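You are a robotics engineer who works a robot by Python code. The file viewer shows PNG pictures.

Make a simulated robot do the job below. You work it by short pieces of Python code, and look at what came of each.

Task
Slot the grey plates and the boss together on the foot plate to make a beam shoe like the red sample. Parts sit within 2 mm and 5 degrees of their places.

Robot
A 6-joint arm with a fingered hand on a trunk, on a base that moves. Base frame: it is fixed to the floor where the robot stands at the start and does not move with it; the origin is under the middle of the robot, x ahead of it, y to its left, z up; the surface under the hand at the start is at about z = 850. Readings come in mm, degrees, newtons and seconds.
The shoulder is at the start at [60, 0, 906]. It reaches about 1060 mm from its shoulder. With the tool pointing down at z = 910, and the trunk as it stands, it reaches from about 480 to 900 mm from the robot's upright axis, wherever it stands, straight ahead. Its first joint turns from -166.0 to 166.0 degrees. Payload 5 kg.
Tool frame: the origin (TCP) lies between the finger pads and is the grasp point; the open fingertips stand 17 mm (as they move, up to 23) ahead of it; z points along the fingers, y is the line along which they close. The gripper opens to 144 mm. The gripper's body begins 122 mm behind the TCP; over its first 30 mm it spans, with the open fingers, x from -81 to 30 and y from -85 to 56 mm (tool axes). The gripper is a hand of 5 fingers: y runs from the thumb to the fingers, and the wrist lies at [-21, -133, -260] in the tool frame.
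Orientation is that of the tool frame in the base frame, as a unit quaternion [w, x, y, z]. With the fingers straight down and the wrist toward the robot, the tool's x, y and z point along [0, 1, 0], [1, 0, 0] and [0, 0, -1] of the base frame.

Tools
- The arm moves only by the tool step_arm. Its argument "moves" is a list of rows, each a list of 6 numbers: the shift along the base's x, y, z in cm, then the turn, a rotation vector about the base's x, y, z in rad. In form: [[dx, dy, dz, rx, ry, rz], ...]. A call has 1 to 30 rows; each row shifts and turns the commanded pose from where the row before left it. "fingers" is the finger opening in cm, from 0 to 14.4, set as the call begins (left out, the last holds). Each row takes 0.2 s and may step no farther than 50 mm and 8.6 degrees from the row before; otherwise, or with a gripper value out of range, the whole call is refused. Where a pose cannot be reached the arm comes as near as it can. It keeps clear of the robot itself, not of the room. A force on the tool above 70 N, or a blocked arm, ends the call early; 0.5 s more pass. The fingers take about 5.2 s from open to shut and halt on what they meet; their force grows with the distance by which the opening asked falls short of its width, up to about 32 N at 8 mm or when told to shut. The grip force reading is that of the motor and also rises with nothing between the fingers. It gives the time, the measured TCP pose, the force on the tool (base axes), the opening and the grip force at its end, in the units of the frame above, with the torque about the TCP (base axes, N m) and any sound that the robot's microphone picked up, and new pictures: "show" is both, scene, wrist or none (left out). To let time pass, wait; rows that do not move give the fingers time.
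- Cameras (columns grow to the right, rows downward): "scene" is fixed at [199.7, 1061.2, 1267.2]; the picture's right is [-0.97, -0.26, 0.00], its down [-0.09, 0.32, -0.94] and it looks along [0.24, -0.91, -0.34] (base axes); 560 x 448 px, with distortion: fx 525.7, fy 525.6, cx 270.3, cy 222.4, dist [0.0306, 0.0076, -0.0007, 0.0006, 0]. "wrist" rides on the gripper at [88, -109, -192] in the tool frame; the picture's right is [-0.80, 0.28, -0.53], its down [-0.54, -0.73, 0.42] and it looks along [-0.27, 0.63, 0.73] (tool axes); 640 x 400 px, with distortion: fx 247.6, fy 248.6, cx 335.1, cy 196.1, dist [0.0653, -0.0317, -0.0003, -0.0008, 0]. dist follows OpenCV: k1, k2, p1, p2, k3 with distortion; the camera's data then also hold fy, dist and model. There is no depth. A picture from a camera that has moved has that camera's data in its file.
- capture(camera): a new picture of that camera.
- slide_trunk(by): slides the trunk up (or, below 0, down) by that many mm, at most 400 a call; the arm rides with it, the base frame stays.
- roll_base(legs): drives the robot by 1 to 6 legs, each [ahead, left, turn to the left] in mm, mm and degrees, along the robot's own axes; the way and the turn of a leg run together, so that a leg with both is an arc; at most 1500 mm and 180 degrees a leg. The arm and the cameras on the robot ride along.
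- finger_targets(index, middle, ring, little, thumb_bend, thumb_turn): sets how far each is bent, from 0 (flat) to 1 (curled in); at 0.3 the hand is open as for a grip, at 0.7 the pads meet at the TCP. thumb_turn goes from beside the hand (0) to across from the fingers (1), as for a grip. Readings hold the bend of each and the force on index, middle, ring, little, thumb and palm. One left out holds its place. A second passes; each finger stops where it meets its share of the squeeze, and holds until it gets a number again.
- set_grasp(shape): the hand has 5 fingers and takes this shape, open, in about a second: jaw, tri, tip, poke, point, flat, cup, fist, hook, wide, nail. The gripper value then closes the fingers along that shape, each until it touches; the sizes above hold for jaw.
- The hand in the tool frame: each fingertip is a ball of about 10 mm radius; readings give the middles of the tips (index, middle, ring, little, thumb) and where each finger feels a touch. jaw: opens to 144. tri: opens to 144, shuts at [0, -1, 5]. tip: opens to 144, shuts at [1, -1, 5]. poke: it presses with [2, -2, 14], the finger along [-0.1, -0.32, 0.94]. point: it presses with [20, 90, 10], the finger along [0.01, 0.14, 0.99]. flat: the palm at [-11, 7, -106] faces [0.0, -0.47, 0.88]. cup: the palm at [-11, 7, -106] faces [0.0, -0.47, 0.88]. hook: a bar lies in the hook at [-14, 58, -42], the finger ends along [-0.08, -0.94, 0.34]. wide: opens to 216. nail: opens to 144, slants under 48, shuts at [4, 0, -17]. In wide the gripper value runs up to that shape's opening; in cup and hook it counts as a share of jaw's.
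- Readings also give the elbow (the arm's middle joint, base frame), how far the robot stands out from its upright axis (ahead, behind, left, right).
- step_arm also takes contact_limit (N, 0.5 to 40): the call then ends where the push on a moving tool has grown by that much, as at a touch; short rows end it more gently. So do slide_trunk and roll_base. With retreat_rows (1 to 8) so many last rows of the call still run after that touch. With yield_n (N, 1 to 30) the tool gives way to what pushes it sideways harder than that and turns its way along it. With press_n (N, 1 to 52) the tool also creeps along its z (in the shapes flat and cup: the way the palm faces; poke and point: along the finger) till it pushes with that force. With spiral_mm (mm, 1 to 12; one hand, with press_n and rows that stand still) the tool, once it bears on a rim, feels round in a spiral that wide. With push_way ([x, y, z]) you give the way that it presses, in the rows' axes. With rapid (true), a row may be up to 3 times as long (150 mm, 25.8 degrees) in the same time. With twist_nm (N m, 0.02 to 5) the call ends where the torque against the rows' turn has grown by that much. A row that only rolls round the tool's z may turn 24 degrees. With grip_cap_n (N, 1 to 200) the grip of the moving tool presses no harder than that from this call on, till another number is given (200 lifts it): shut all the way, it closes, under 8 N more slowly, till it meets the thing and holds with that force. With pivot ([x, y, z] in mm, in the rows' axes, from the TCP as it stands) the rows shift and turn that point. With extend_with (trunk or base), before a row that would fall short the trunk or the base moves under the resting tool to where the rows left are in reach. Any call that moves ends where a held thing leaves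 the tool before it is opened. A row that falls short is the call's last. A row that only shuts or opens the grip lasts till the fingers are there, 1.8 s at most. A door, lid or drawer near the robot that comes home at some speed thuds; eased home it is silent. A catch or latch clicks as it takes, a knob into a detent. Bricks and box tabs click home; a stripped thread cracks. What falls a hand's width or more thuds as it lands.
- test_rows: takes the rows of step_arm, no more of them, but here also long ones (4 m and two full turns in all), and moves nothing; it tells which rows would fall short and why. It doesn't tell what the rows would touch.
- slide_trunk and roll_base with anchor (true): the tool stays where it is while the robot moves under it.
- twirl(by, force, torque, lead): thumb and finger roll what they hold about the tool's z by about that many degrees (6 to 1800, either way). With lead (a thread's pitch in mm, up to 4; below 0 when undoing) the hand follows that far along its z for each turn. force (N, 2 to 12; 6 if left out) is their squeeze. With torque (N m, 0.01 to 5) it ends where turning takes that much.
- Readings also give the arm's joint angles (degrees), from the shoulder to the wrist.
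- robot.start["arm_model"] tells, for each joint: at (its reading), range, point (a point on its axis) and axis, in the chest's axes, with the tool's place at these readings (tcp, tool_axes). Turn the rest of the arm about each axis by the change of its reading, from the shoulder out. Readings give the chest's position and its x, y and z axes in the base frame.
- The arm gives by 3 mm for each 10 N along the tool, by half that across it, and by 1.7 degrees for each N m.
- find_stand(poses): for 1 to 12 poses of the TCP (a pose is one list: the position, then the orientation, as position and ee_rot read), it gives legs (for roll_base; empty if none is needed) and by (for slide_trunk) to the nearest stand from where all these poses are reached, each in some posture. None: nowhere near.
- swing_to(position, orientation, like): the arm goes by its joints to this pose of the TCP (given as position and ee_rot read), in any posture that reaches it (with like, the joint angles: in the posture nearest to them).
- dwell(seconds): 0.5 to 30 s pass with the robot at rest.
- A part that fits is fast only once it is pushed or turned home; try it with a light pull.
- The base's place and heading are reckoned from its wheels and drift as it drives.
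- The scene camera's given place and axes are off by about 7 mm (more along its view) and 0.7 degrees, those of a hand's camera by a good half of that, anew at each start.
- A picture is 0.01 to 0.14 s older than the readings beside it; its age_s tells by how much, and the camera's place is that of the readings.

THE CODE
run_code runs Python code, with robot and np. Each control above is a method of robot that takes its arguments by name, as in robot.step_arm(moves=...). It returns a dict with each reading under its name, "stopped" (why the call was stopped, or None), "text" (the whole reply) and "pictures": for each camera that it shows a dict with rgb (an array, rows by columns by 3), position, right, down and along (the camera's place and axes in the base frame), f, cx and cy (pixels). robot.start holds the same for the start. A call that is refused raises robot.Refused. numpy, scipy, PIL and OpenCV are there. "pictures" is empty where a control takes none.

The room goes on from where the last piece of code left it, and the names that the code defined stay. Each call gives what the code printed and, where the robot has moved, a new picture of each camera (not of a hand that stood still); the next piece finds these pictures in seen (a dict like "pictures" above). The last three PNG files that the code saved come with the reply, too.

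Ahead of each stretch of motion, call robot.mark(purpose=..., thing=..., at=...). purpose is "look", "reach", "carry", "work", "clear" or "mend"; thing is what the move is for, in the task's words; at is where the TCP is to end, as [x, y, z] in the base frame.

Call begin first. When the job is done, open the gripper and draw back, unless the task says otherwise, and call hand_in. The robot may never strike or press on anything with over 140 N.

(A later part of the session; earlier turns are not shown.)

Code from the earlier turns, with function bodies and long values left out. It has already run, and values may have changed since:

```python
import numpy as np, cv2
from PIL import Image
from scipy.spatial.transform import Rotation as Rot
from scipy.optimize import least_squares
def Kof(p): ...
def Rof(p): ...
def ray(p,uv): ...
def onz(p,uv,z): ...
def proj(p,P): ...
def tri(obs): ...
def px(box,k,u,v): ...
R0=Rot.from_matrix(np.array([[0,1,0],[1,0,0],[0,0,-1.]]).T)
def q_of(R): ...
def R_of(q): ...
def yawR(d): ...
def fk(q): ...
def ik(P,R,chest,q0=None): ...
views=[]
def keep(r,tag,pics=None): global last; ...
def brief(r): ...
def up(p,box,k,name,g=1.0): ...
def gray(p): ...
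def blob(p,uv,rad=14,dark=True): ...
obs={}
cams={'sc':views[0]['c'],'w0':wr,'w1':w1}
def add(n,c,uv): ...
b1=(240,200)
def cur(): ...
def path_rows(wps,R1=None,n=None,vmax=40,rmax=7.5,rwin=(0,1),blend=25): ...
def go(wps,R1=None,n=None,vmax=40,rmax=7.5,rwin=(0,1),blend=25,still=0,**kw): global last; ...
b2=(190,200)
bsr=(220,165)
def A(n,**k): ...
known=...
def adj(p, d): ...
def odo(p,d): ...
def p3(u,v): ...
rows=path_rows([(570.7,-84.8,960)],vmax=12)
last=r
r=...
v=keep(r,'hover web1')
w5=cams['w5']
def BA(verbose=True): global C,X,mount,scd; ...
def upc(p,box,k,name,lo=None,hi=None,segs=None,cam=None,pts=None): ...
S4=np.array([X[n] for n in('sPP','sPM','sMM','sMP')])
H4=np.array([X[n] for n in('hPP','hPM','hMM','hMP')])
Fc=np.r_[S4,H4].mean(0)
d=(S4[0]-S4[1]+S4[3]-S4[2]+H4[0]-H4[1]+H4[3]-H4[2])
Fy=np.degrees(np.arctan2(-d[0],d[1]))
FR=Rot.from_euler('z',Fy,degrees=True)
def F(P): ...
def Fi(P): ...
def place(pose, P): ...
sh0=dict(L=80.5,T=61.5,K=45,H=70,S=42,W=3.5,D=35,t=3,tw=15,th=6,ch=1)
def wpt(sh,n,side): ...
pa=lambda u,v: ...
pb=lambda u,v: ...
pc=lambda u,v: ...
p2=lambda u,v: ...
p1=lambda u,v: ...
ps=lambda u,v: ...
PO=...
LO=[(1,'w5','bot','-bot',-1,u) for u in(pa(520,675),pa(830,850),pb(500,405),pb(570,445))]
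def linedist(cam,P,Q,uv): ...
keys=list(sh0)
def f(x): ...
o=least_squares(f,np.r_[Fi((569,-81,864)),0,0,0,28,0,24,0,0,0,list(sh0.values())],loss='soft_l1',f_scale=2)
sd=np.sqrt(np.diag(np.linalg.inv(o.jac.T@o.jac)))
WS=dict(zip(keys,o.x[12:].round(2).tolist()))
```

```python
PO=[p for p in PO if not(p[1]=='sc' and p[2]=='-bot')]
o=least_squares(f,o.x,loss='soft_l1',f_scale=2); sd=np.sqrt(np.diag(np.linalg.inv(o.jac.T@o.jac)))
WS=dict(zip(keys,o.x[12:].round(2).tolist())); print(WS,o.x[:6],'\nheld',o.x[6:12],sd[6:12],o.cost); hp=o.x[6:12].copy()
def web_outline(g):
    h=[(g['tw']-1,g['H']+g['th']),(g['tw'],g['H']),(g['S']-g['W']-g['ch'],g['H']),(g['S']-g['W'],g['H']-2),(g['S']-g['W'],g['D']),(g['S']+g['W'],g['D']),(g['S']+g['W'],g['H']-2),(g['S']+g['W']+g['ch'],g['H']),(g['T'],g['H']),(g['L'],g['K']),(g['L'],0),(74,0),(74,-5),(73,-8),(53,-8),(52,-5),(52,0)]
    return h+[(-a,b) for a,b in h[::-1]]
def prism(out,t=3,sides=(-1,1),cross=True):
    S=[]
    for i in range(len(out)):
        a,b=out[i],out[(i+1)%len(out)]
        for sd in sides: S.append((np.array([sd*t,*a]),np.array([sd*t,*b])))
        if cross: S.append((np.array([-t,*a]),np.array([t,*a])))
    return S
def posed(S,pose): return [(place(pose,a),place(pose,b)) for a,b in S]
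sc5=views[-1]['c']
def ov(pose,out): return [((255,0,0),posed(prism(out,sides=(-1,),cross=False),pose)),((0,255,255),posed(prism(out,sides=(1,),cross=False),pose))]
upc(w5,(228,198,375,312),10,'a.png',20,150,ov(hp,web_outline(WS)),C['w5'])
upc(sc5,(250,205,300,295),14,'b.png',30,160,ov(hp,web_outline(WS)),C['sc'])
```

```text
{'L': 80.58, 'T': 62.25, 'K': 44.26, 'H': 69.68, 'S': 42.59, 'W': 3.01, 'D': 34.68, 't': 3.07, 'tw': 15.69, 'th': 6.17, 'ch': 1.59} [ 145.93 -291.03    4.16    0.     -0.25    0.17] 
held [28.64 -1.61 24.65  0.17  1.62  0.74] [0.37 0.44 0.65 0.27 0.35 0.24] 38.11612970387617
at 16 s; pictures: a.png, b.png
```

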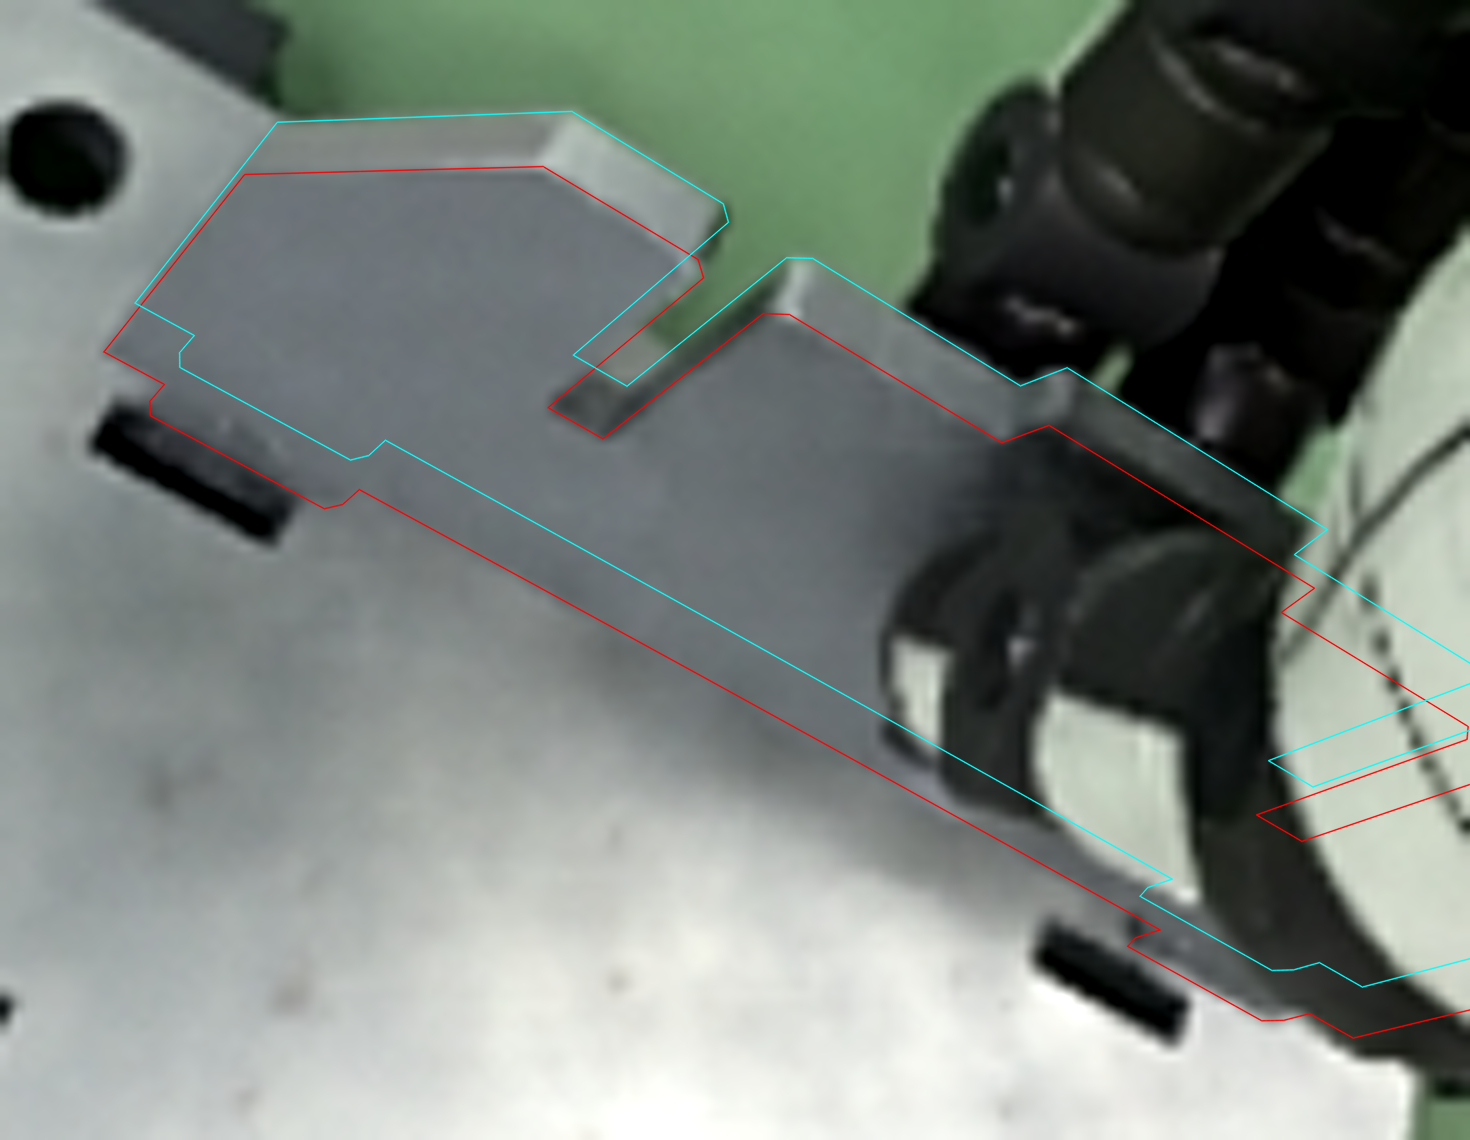

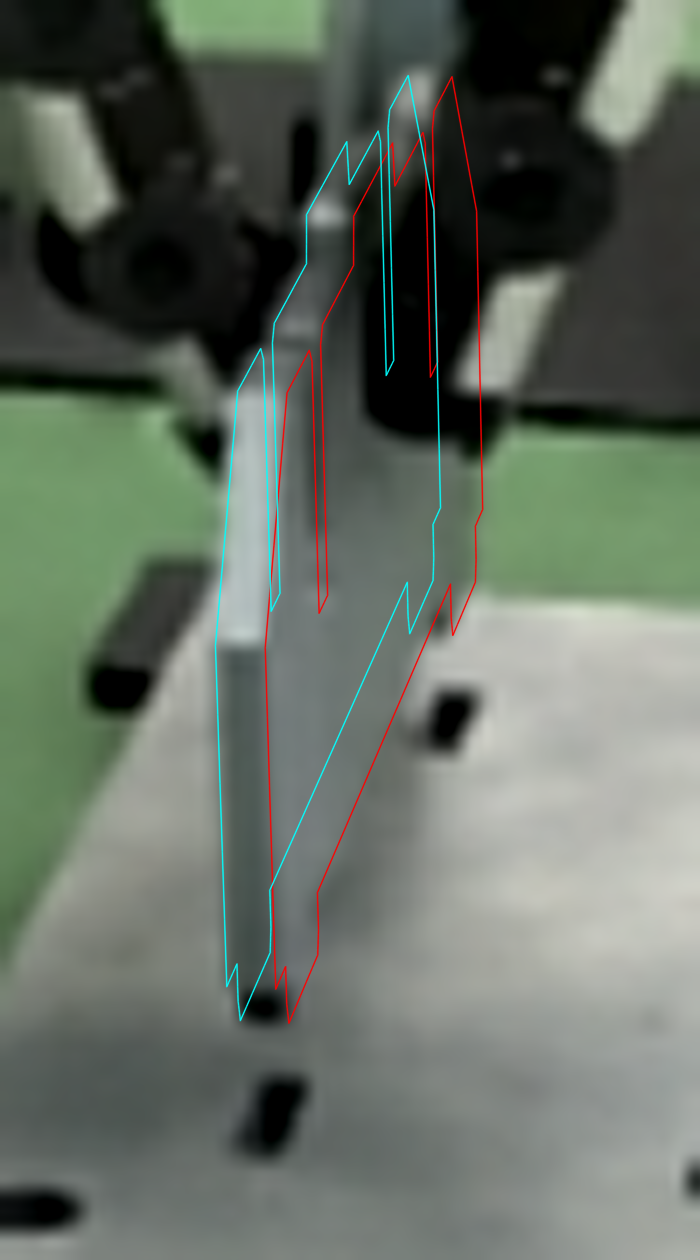

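```python
def rel_rows(hp,tp,n=3,rn=None):
    P,R=cur(); Ra=Rot.from_rotvec(hp[3:],degrees=True); Rb=Rot.from_rotvec(tp[3:],degrees=True)
    loc=Ra.inv().apply(Fi(P)-hp[:3]); d=place(tp,loc)-P; rv=FR.apply((Rb*Ra.inv()).as_rotvec())
    print('shift',d,'turn',np.degrees(rv)); rn=rn or n
    return [[d[0]/10/rn*(i<rn),d[1]/10/rn*(i<rn),d[2]/10/n]+list(rv/rn*(i<rn)) for i in range(n)]
def step(rows,**kw):
    global last
    last=robot.step_arm(moves=[[float(a) for a in r] for r in rows],**kw); brief(last); 
    for k in last:
        if k in('mean force','sound','sounds'): print(k,last[k])
    return last
h=hp.copy(); h[5]=0.55; h[1]=-1.4
r=step(rel_rows(h,np.array([28.07,0,11,0,0,0]),4,3),contact_limit=5)
v=keep(r,'near web1'); w6=v['w']; sc6=v['c']
def pnp(p,names,rad=20,extra=[]):
    p0=adj(p,mount); O=[]
    for n in names: O.append((X[n],blob(p,proj(p0,X[n])[0],rad if n!='boss' else 8)))
    O+=extra
    Pw=np.array([a for a,b in O]); U=np.array([b for a,b in O])
    o=least_squares(lambda d:np.r_[d[:3]/.9,d[3:]/.1,((proj(adj(p,mount+d),Pw)-U)/.12).ravel()],np.zeros(6),loss='soft_l1',f_scale=2)
    c=adj(p,mount+o.x); print('pnp',o.x,(proj(c,Pw)-U).round(1).tolist()); return c
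c6=pnp(w6,['sMP','sMM','hPP','hMP'])
tp=np.array([28.07,0,11,0,0,0])
upc(w6,(215,198,375,322),9,'a.png',20,150,ov(tp,web_outline(WS)),c6)
upc(sc6,(250,210,300,300),14,'b.png',30,160,ov(tp,web_outline(WS)),C['sc'])
upc(w6,(215,198,375,322),9,'c.png',20,150)
```

```text
shift [ -2.27   1.39 -13.62] turn [-0.05 -1.63 -0.55]
{'stopped': None, 'time_s': 17.5, 'position': [430.8, 198.2, 929.1], 'ee_rot': [0.012, 0.682, 0.731, 0.013], 'wrist_force': [1.0, -0.5, -4.0], 'ft_torque': [-0.02, 0.01, -0.02], 'opening': 0.3, 'grip_force': 31.4, 'finger forces': [14.3, 13.8, 0.1, 0.0, 28.1, 0.0], 'fingertips': [[13.7, 10.1, 6.0], [-12.0, 9.5, 5.0], [-34.2, -7.0, -92.5], [-53.3, -7.6, -100.1], [-0.6, -11.4, 4.3]]}
pnp [-0.02 -0.29  0.84  0.07 -0.01  0.06] [[0.0, 0.1], [-0.1, -0.0], [0.0, -0.1], [0.0, 0.0]]
at 18 s; pictures: scene, wrist, a.png, b.png, c.png
```

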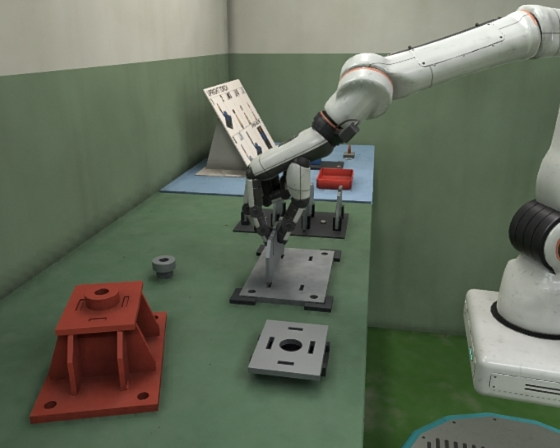

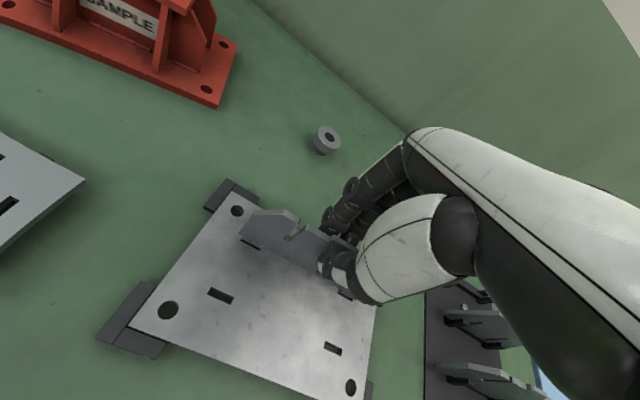

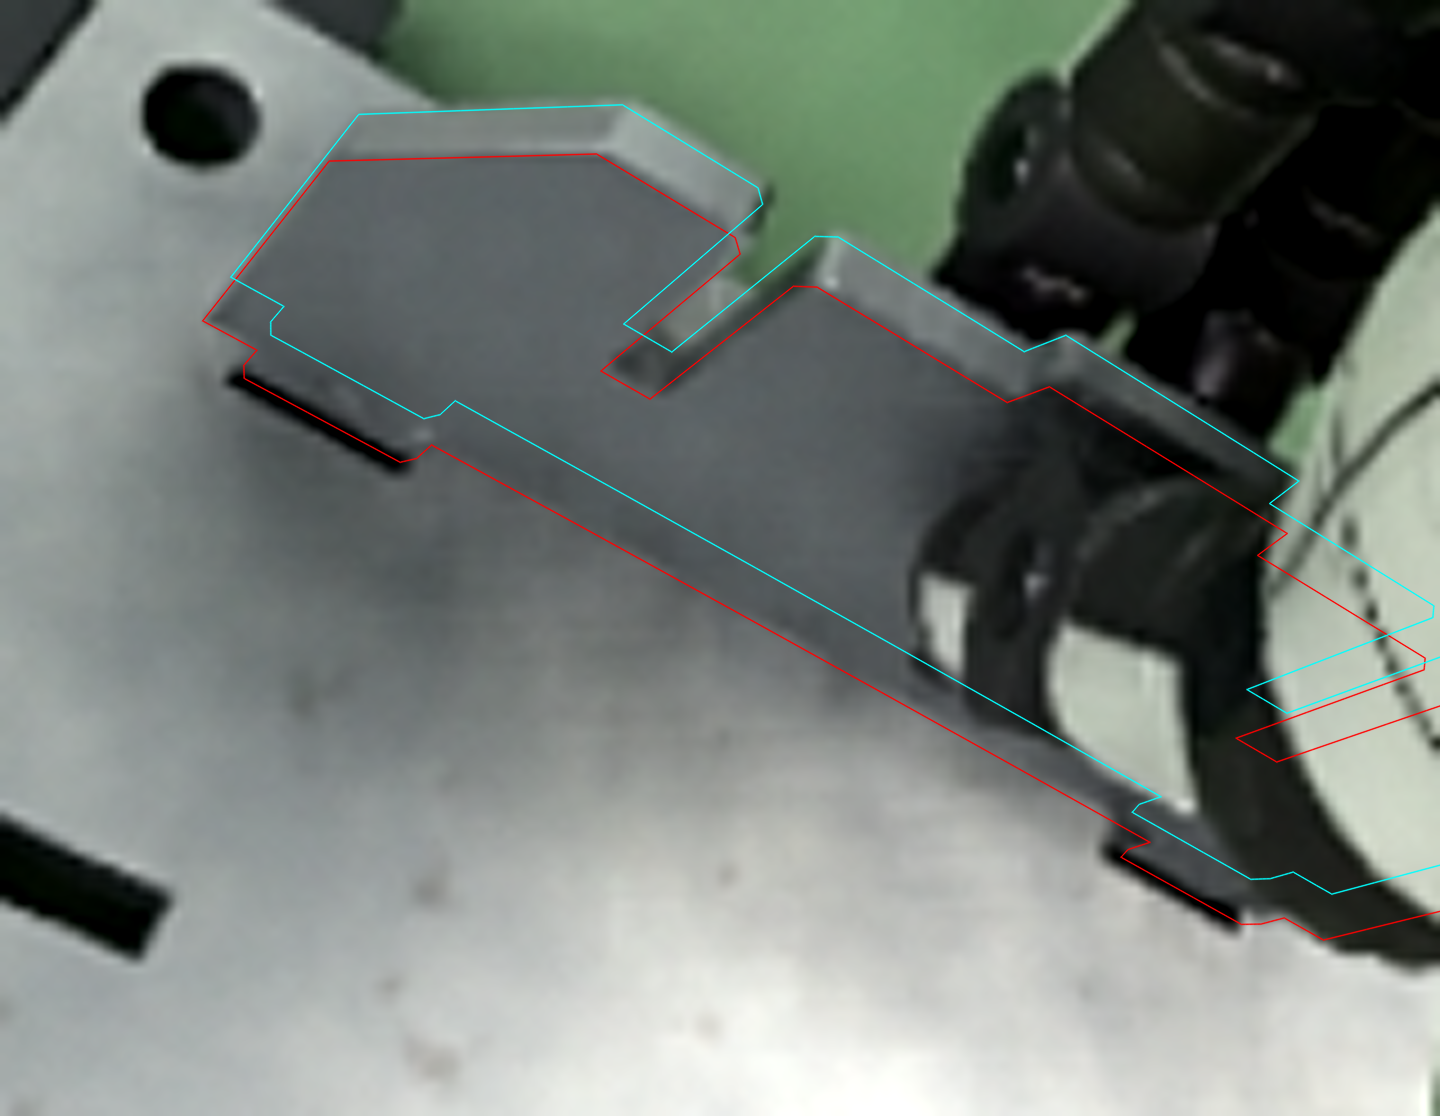

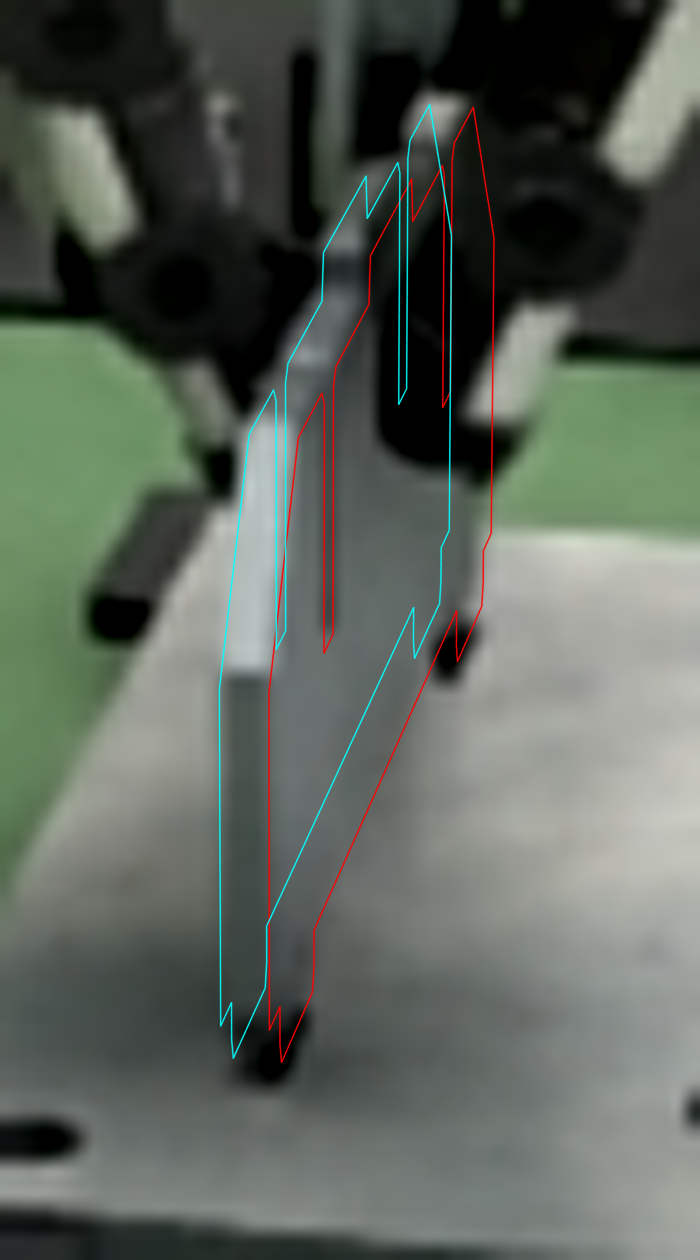

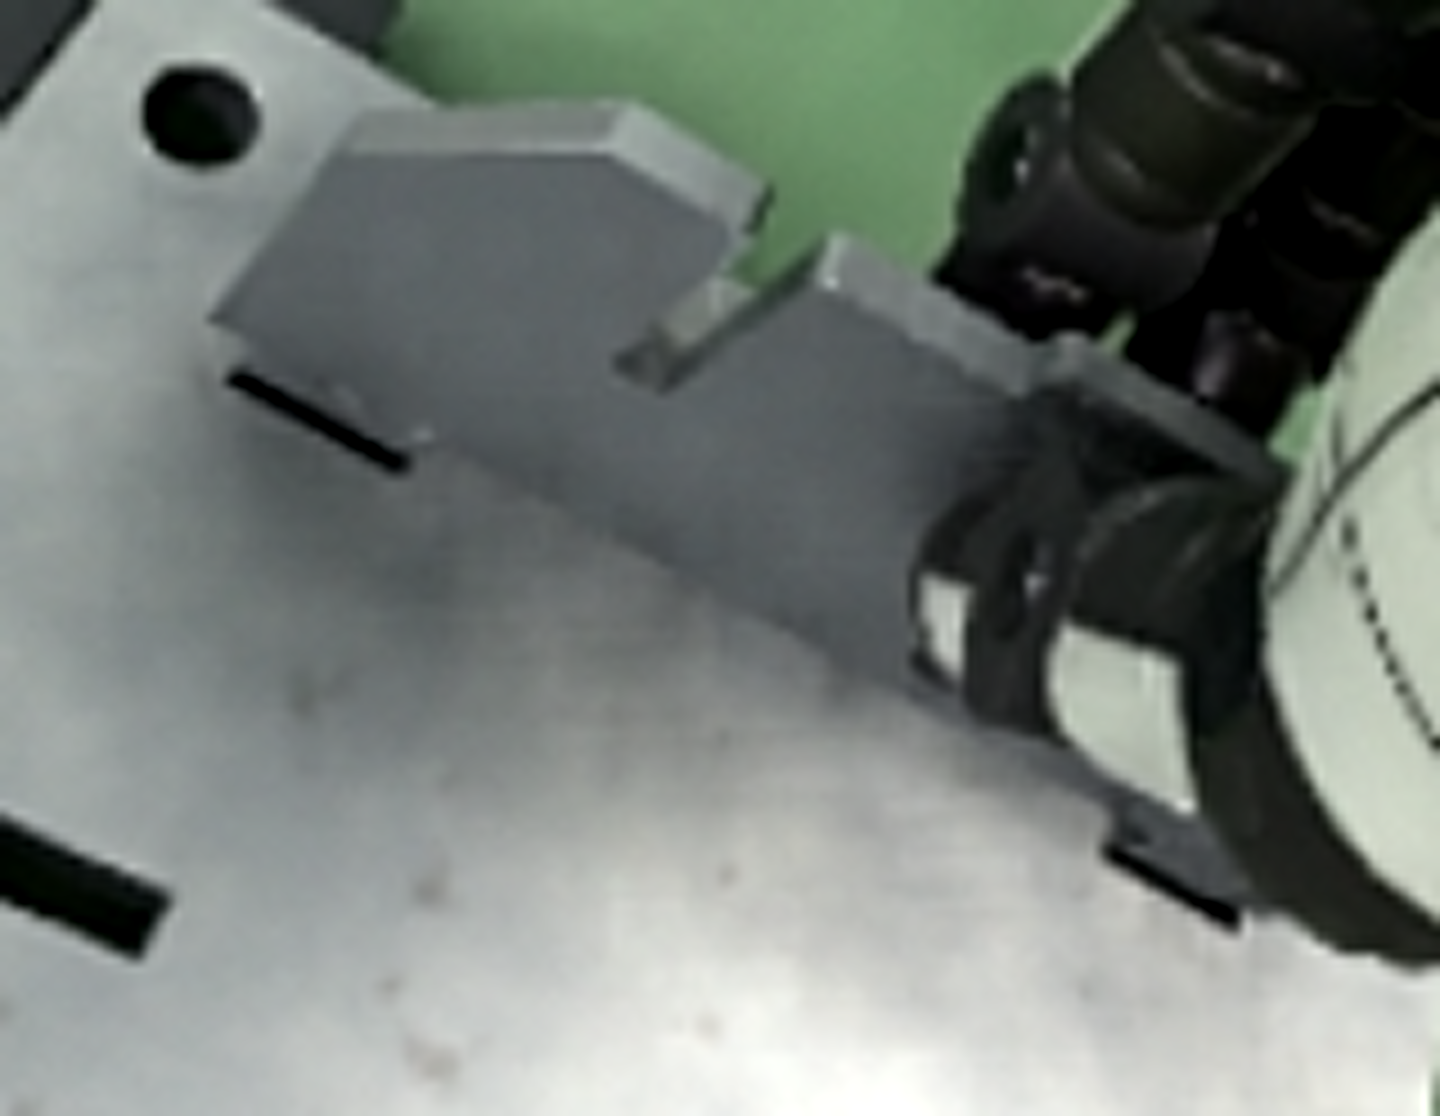

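```python
def carry_pose(hp,ca,cb):
    M=Rot.from_matrix(Rof(cb).T@Rof(ca)); Pw=F(hp[:3]); Rw=FR*Rot.from_rotvec(hp[3:],degrees=True)
    Pn=np.array(cb['position'])+M.apply(Pw-ca['position'])
    return np.r_[Fi(Pn),(FR.inv()*M*Rw).as_rotvec(degrees=True)]
h6=carry_pose(hp,C['w5'],c6); print(h6)
def fitpose(p0,pts,lines=[],sig=(3,3,3,2,2,2)):
    p0=np.array(p0,float)
    def f(x):
        r=[(x-p0)/sig]+[(proj(c,place(x,P))[0]-uv)/sg for c,P,uv,sg in pts]+[[linedist(c,place(x,P),place(x,Q),uv)/sg] for c,P,Q,uv,sg in lines]
        return np.concatenate(r)
    o=least_squares(f,p0,loss='soft_l1',f_scale=2); print('pose',o.x,'sd',np.sqrt(np.diag(np.linalg.inv(o.jac.T@o.jac))),'cost',round(o.cost,1))
    print([ (proj(c,place(o.x,P))[0]-uv).round(1).tolist() for c,P,uv,sg in pts])
    return o.x
pd=lambda u,v:px((250,210),14,u,v)
for n,u in [('knee',pd(246,672)),('top',pd(268,422))]: print(proj(C['sc'],place(h6,wpt(WS,n,0)))[0]-u)
```

```text
[28.46 -0.39 12.64 -0.07 -0.25  0.18]
[-0.1   0.38]
[0.48 0.04]
at 18 s; pictures: none, as the robot has not moved
```

```python
robot.mark(purpose='work',thing='grey plate (first long web): tabs into the foot plate',at=[430.5,198.5,916])
h=h6.copy(); h[3:]=0
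r=step(rel_rows(h,np.array([28.07,0,-3.5,0,0,0]),8,2)+[[0]*6]*2,contact_limit=10)
v=keep(r,'in web1'); w7=v['w']; sc7=v['c']
c7=pnp(w7,['sMP','sMM','hPP','hMP','hMM']); h7=carry_pose(hp,C['w5'],c7); print(h7)
tp=np.array([28.07,0,0,0,0,0])
upc(w7,(215,190,375,322),9,'a.png',20,150,ov(tp,web_outline(WS)),c7)
upc(sc7,(250,210,300,300),14,'b.png',30,160,ov(tp,web_outline(WS)),C['sc'])
print(r['text'])
```

```text
shift [ -0.42   0.36 -16.14] turn [0. 0. 0.]
{'stopped': None, 'time_s': 20.0, 'position': [431.2, 196.7, 915.9], 'ee_rot': [0.014, 0.683, 0.73, 0.011], 'wrist_force': [2.0, -4.7, 3.5], 'ft_torque': [-0.05, -0.05, -0.04], 'opening': 0.0, 'grip_force': 31.8, 'finger forces': [16.8, 14.9, 0.0, 0.1, 30.9, 0.0], 'fingertips': [[14.5, 9.0, 5.6], [-11.2, 10.2, 4.5], [-35.8, -5.9, -93.6], [-53.3, -7.6, -100.1], [1.0, -11.3, 4.5]]}
mean force [0.77, -3.24, 2.66]
pnp [-0.04  0.16  0.92  0.03 -0.03  0.06] [[0.2, 0.0], [-0.1, -0.0], [-0.0, -0.0], [-0.0, 0.0], [0.0, 0.0]]
[28.66 -1.43  0.12 -0.22 -0.41  0.11]
time_s: 20.0
position: [431.2, 196.7, 915.9]
ee_rot: [0.014, 0.683, 0.73, 0.011]
wrist_force: [2.0, -4.7, 3.5]
mean force: [0.77, -3.24, 2.66]
ft_torque: [-0.05, -0.05, -0.04]
opening: 0.0
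grip_force: 31.8
shape: tri
bend: [0.69, 0.7, 1.0, 1.0, 0.7, 1.0]
finger forces: [16.8, 14.9, 0.0, 0.1, 30.9, 0.0]
fingertips: [[14.5, 9.0, 5.6], [-11.2, 10.2, 4.5], [-35.8, -5.9, -93.6], [-53.3, -7.6, -100.1], [1.0, -11.3, 4.5]]
touch: [[15.1, 2.1, 5.1], [-10.2, 2.5, 5.0], -, -, [1.0, -2.9, 3.9]]
joint angles: [-25.7, -9.1, 0.0, 117.1, -34.3, 43.5, 24.6]
elbow: [-71.7, -7.4, 1262.8]
joints allow a turn about the tool's z of: [140.0, -10.0]
trunk travel left (down, up): [-315.0, 275.0]
robot x, y, heading: [-117.3, 2.4, -0.2]
stands out: [617.0, 319.0, 319.0, 319.0]
chest position: [-116.9, 0.8, 906.8]
chest axes: [[1.0, -0.0009, -0.0005], [0.0009, 1.0, -0.0004], [0.0005, 0.0004, 1.0]]
at 20 s; pictures: scene, wrist, a.png, b.png
```

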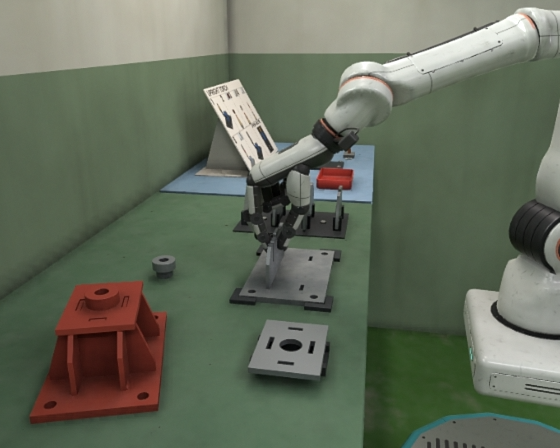

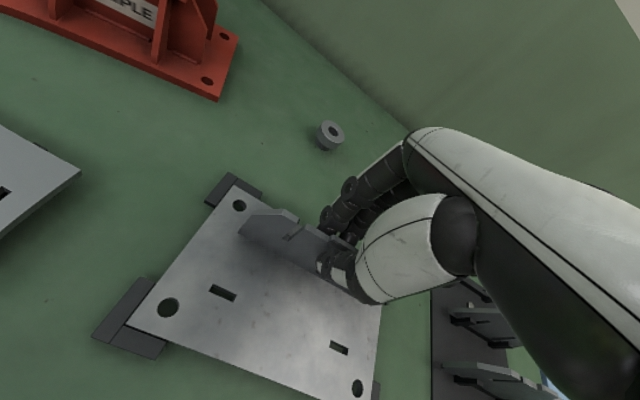

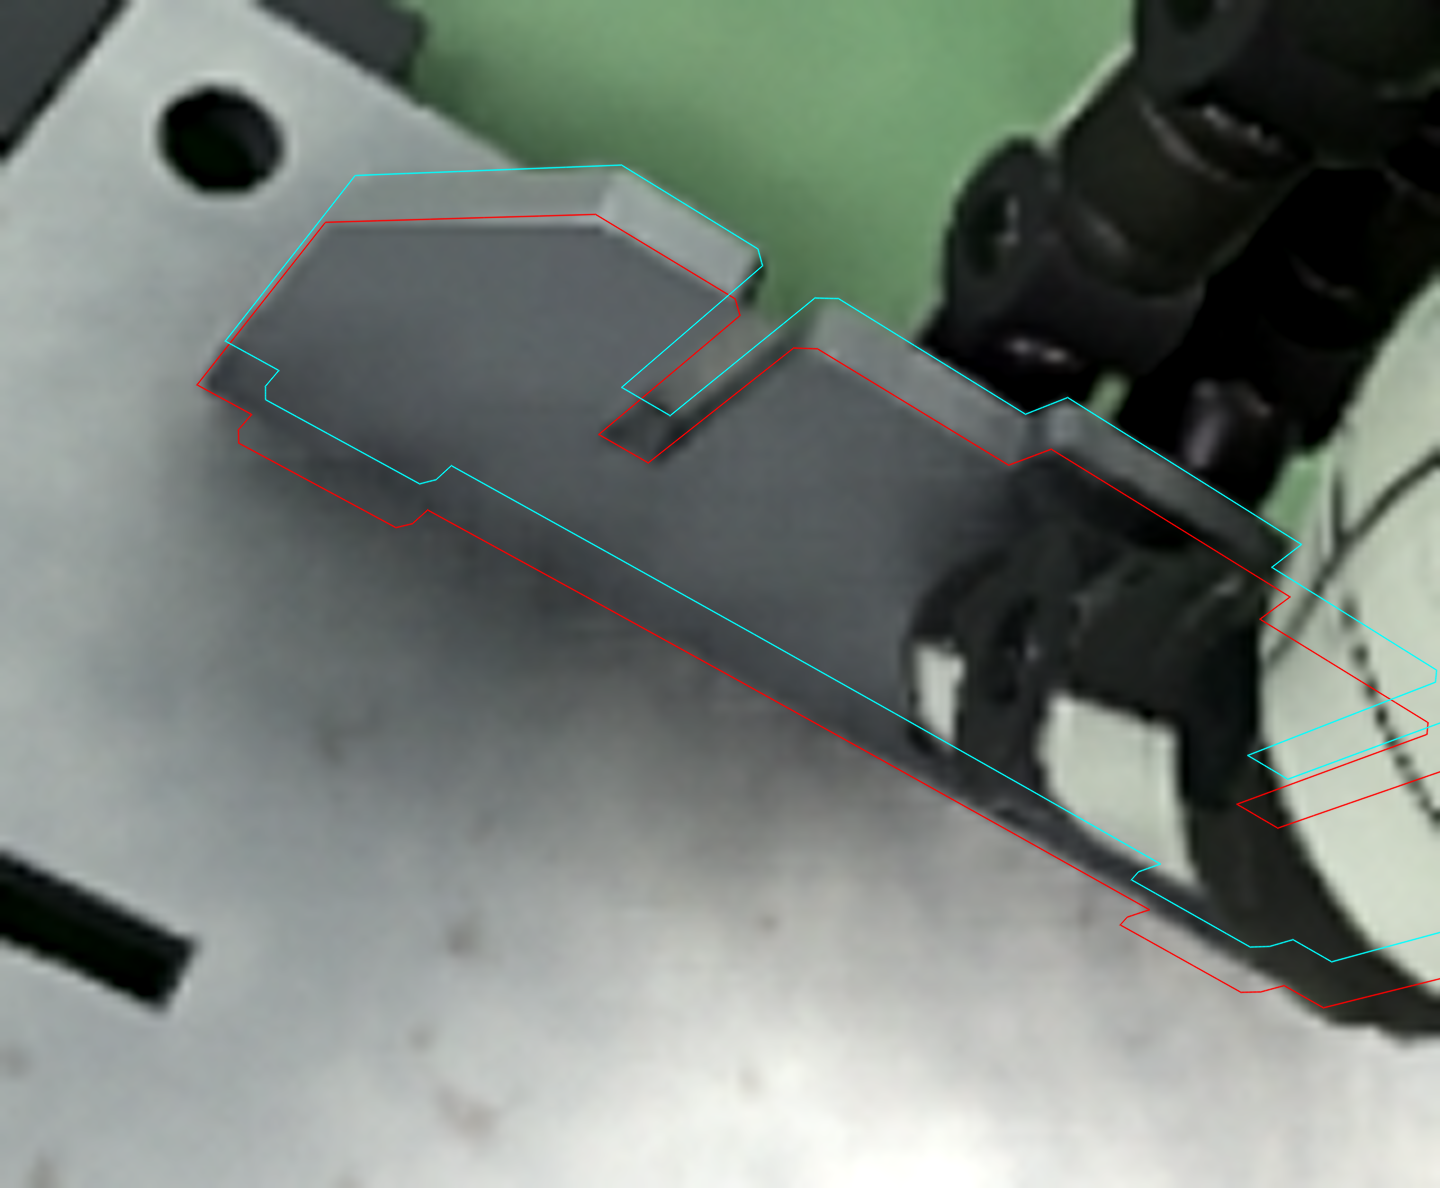

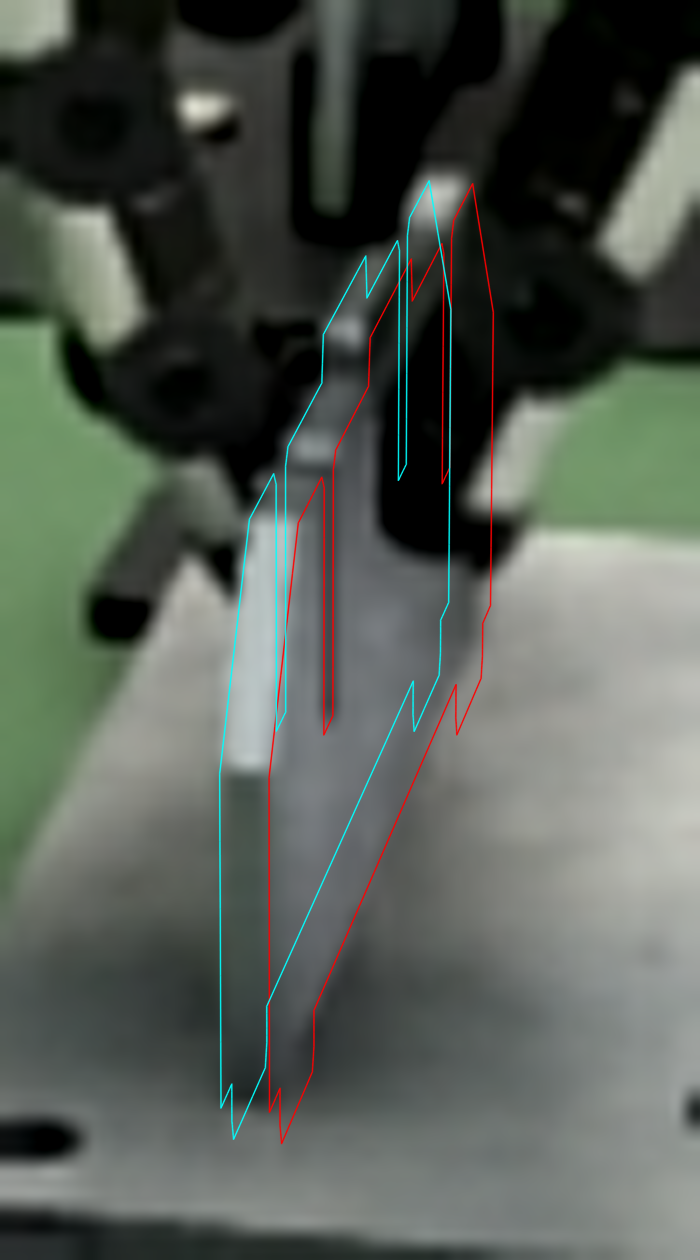

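```python
def mount_mean():
    T=[];Q=[]
    for vv in views:
        P=np.array(vv['r']['position']);R=R_of(vv['r']['ee_rot']); c=adj(vv['w'],mount)
        T.append(R.inv().apply(c['position']-P)); Q.append((R.inv()*Rot.from_matrix(Rof(c).T)).as_quat())
    return np.mean(T,0),Rot.from_quat(Q).mean(),np.std(T,0)
def tcp_of(c):
    T,Q,_=mount_mean(); R=Rot.from_matrix(Rof(c).T)*Q.inv(); return np.array(c['position'])-R.apply(T),R
best=None
def setbest(c):
    global best; best=(last['time_s'],)+tcp_of(c); print('tcp by camera',best[1],'read',last['position'])
def cur():
    if best is not None and best[0]==last['time_s']: return best[1].copy(),best[2]
    return np.array(last['position'],float),R_of(last['ee_rot'])
print(mount_mean()[0::2]); setbest(c7)
Pt,Rt=tcp_of(C['w5']); Rw=FR*Rot.from_rotvec(hp[3:],degrees=True); Rin=Rw.inv()*Rt
print('tcp in web frame',Rw.inv().apply(Pt-F(hp[:3])),(Rin*R0.inv()).as_rotvec(degrees=True))
RG=FR*Rot.from_rotvec([0,-1.6,-0.3],degrees=True)*R0
P,_=cur()
robot.mark(purpose='clear',thing='grey plate (first long web)',at=[431,197,960])
r=step([[0,0,.2,0,0,0],[0]*6,[0]*6],fingers=2.2)
G=F([6.4,-291,67.7]); print(G)
robot.mark(purpose='reach',thing='grey plate (second long web) in the rack',at=G.tolist())
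P,_=cur()
r=go([(P[0],P[1],975),G+[0,0,50],G+[0,0,32]],RG,vmax=32,blend=28)
v=keep(r,'above web2'); w8=v['w']
c8=pnp(w8,['hPM','hMM','sMM','sPM'],24); 
rp=np.array([5.93,-291,4.16,0,0,0.1])
upc(w8,(200,200,380,350),8,'a.png',20,170,ov(rp,web_outline(WS)),c8)
upc(v['c'],(235,140,355,300),7,'b.png',20,170,ov(rp,web_outline(WS)),C['sc'])
```

```text
(array([  91.3 , -109.77, -193.27]), array([1.09, 0.81, 0.79]))
tcp by camera [431.35 196.9  915.37] read [431.2, 196.7, 915.9]
tcp in web frame [ 1.25 -1.27 54.57] [-0.05 -1.74 -0.6 ]
{'stopped': None, 'time_s': 21.1, 'position': [430.3, 198.8, 915.3], 'ee_rot': [0.013, 0.683, 0.73, 0.011], 'wrist_force': [-0.3, 0.6, -0.4], 'ft_torque': [0.03, 0.01, -0.02], 'opening': 22.1, 'grip_force': 0.0, 'finger forces': [0.1, 0.0, 0.0, 0.1, 0.1, 0.0], 'fingertips': [[13.9, 21.7, 6.2], [-10.6, 20.9, 5.6], [-35.6, -8.8, -87.8], [-52.1, -10.1, -95.6], [-0.8, -21.8, 3.8]]}
mean force [0.41, -0.5, 0.94]
[430.22 -92.54 928.37]
{'stopped': None, 'time_s': 24.9, 'position': [429.3, -92.1, 960.1], 'ee_rot': [0.009, 0.682, 0.731, 0.01], 'wrist_force': [0.5, -0.9, -0.2], 'ft_torque': [0.02, -0.03, -0.01], 'opening': 20.7, 'grip_force': 0.0, 'finger forces': [0.0, 0.0, 0.0, 0.0, 0.0, 0.0], 'fingertips': [[13.2, 21.1, 6.0], [-11.4, 20.9, 4.9], [-34.6, -9.6, -78.6], [-52.5, -11.0, -87.5], [0.2, -22.0, 5.3]]}
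pnp [-0.19  0.09  1.13 -0.1   0.1   0.03] [[-0.0, -0.2], [-0.1, -0.0], [0.0, -0.1], [0.1, 6.0]]
at 25 s; pictures: scene, wrist, a.png, b.png
```

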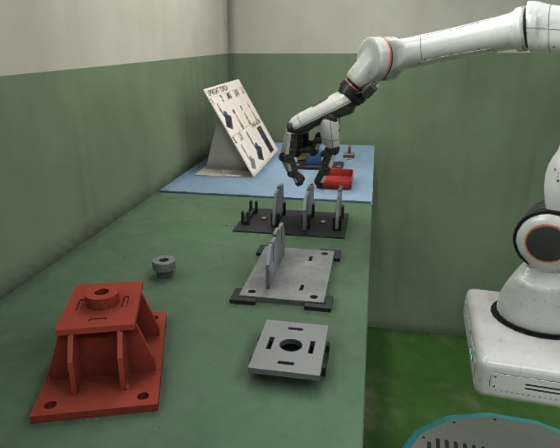

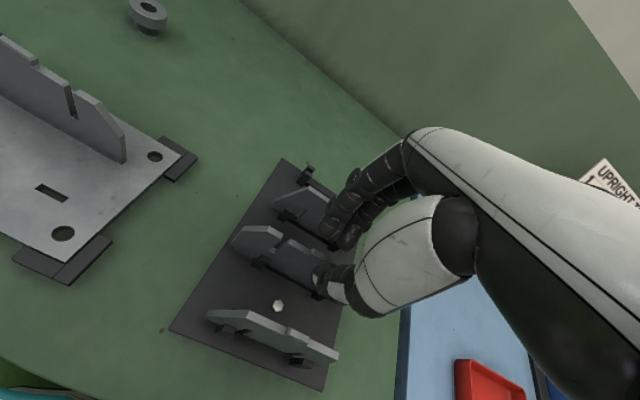

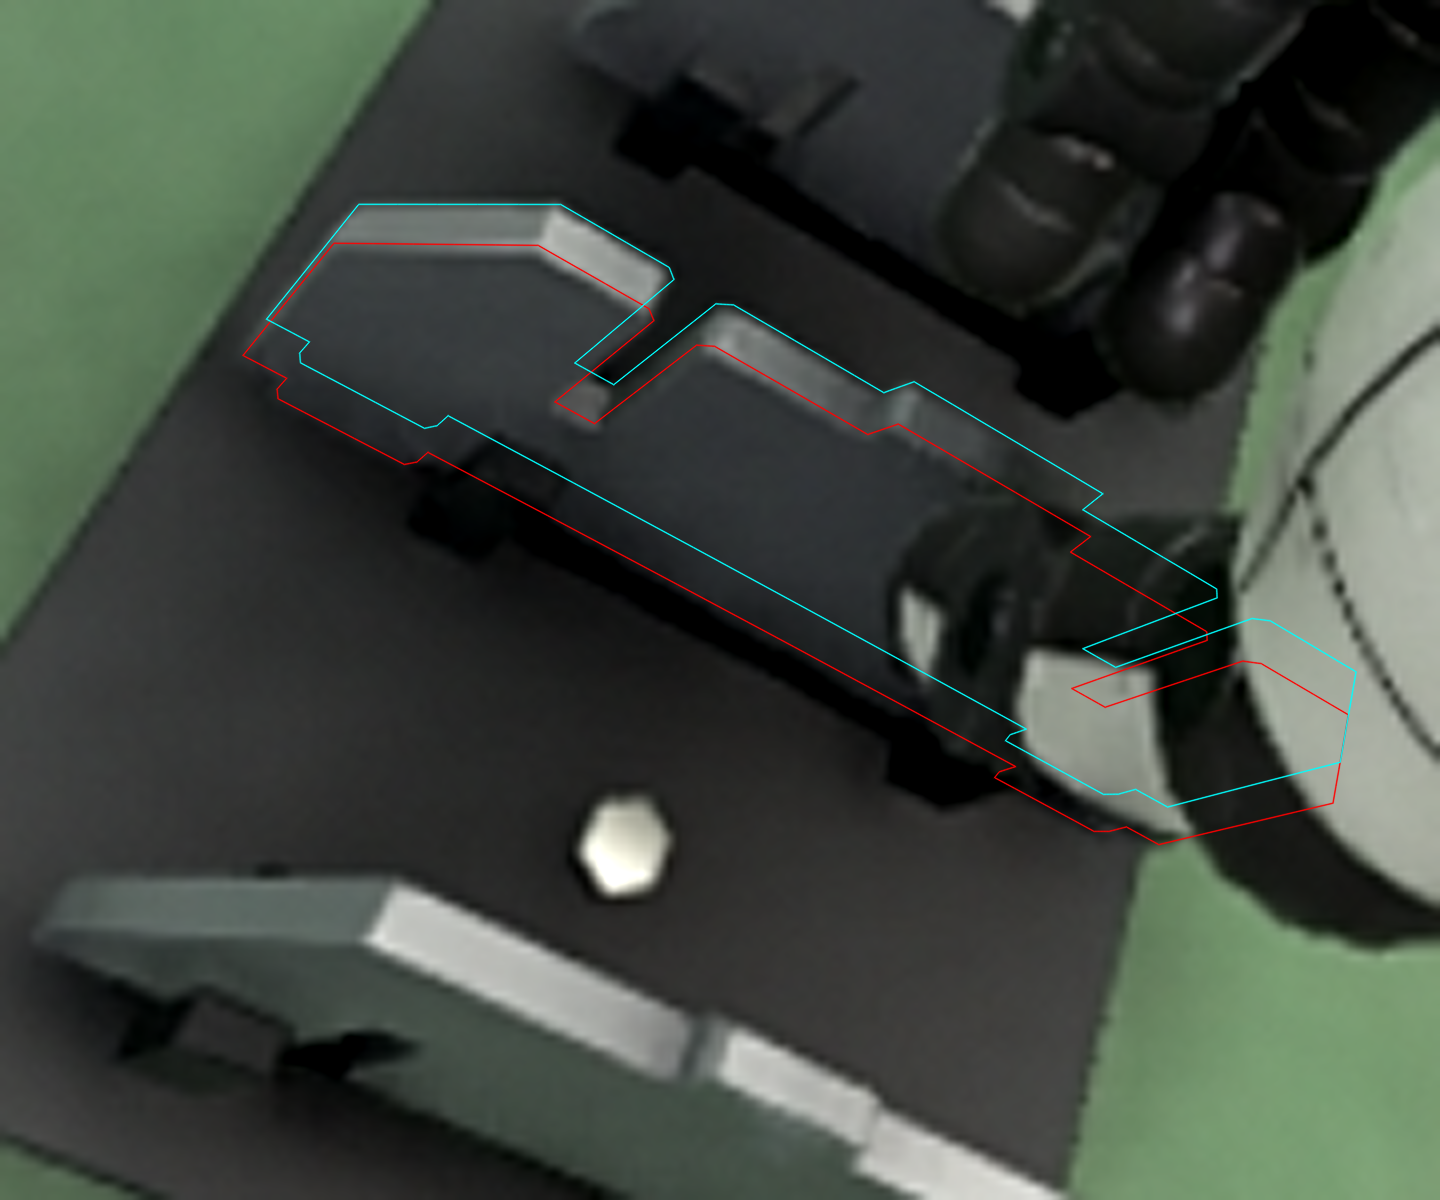

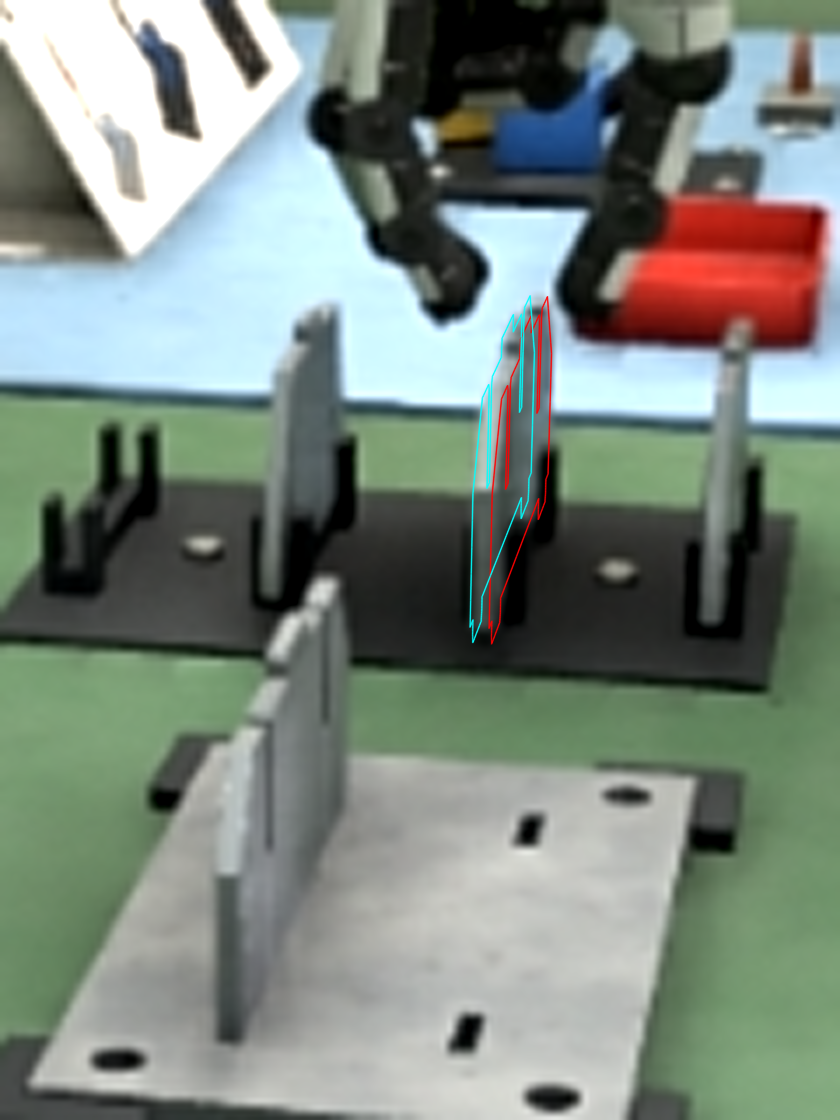

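```python
c8=pnp(w8,['hPM','hMM','sMM','boss'],24); setbest(c8); sc8=v['c']
G=F([6.3,-291,67.7])
r=go([G],RG,n=5,fingers=1.6)
v=keep(r,'at web2'); w9=v['w']
r=step([[0]*6],fingers=0); print(r['touch'])
v=keep(r,'grip web2'); w10=v['w']
c10=pnp(w10,['hPM','hMM','sMM'],24); setbest(c10)
upc(w10,(200,190,380,350),8,'a.png',20,170,ov(rp,web_outline(WS)),c10)
```

```text
pnp [0.4  0.66 0.71 0.04 0.07 0.04] [[-0.0, 0.1], [-0.1, -0.0], [0.2, 0.0], [0.0, -0.1]]
tcp by camera [429.57 -93.02 959.6 ] read [429.3, -92.1, 960.1]
{'stopped': None, 'time_s': 26.5, 'position': [430.3, -92.3, 927.2], 'ee_rot': [0.009, 0.682, 0.731, 0.01], 'wrist_force': [1.0, -0.6, 0.2], 'ft_torque': [0.0, 0.01, 0.04], 'opening': 15.8, 'grip_force': 0.1, 'finger forces': [0.1, 0.0, 0.1, 0.1, 0.0, 0.1], 'fingertips': [[13.4, 17.5, 5.7], [-12.1, 17.9, 4.7], [-34.6, -9.6, -78.6], [-52.5, -11.0, -87.5], [0.4, -19.0, 4.2]]}
{'stopped': None, 'time_s': 28.2, 'position': [431.6, -91.6, 927.4], 'ee_rot': [0.009, 0.682, 0.731, 0.011], 'wrist_force': [0.4, 1.2, 0.2], 'ft_torque': [0.1, -0.05, -0.03], 'opening': 0.0, 'grip_force': 32.5, 'finger forces': [16.3, 12.9, 0.1, 0.1, 29.1, 0.0], 'fingertips': [[10.2, 8.7, 6.4], [-14.4, 10.4, 4.9], [-35.0, -8.8, -86.1], [-51.7, -10.1, -95.0], [-0.8, -10.7, 4.1]]}
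mean force [-0.06, 0.29, 0.06]
[[9.7, 2.4, 6.0], [-13.9, 3.1, 5.2], None, None, [-1.1, -3.3, 3.8]]
pnp [-0.65 -0.14  0.64 -0.09  0.05  0.06] [[-0.0, 0.0], [-0.1, -0.1], [0.1, 0.0]]
tcp by camera [431.3  -92.01 926.17] read [431.6, -91.6, 927.4]
at 28 s; pictures: scene, wrist, a.png
```

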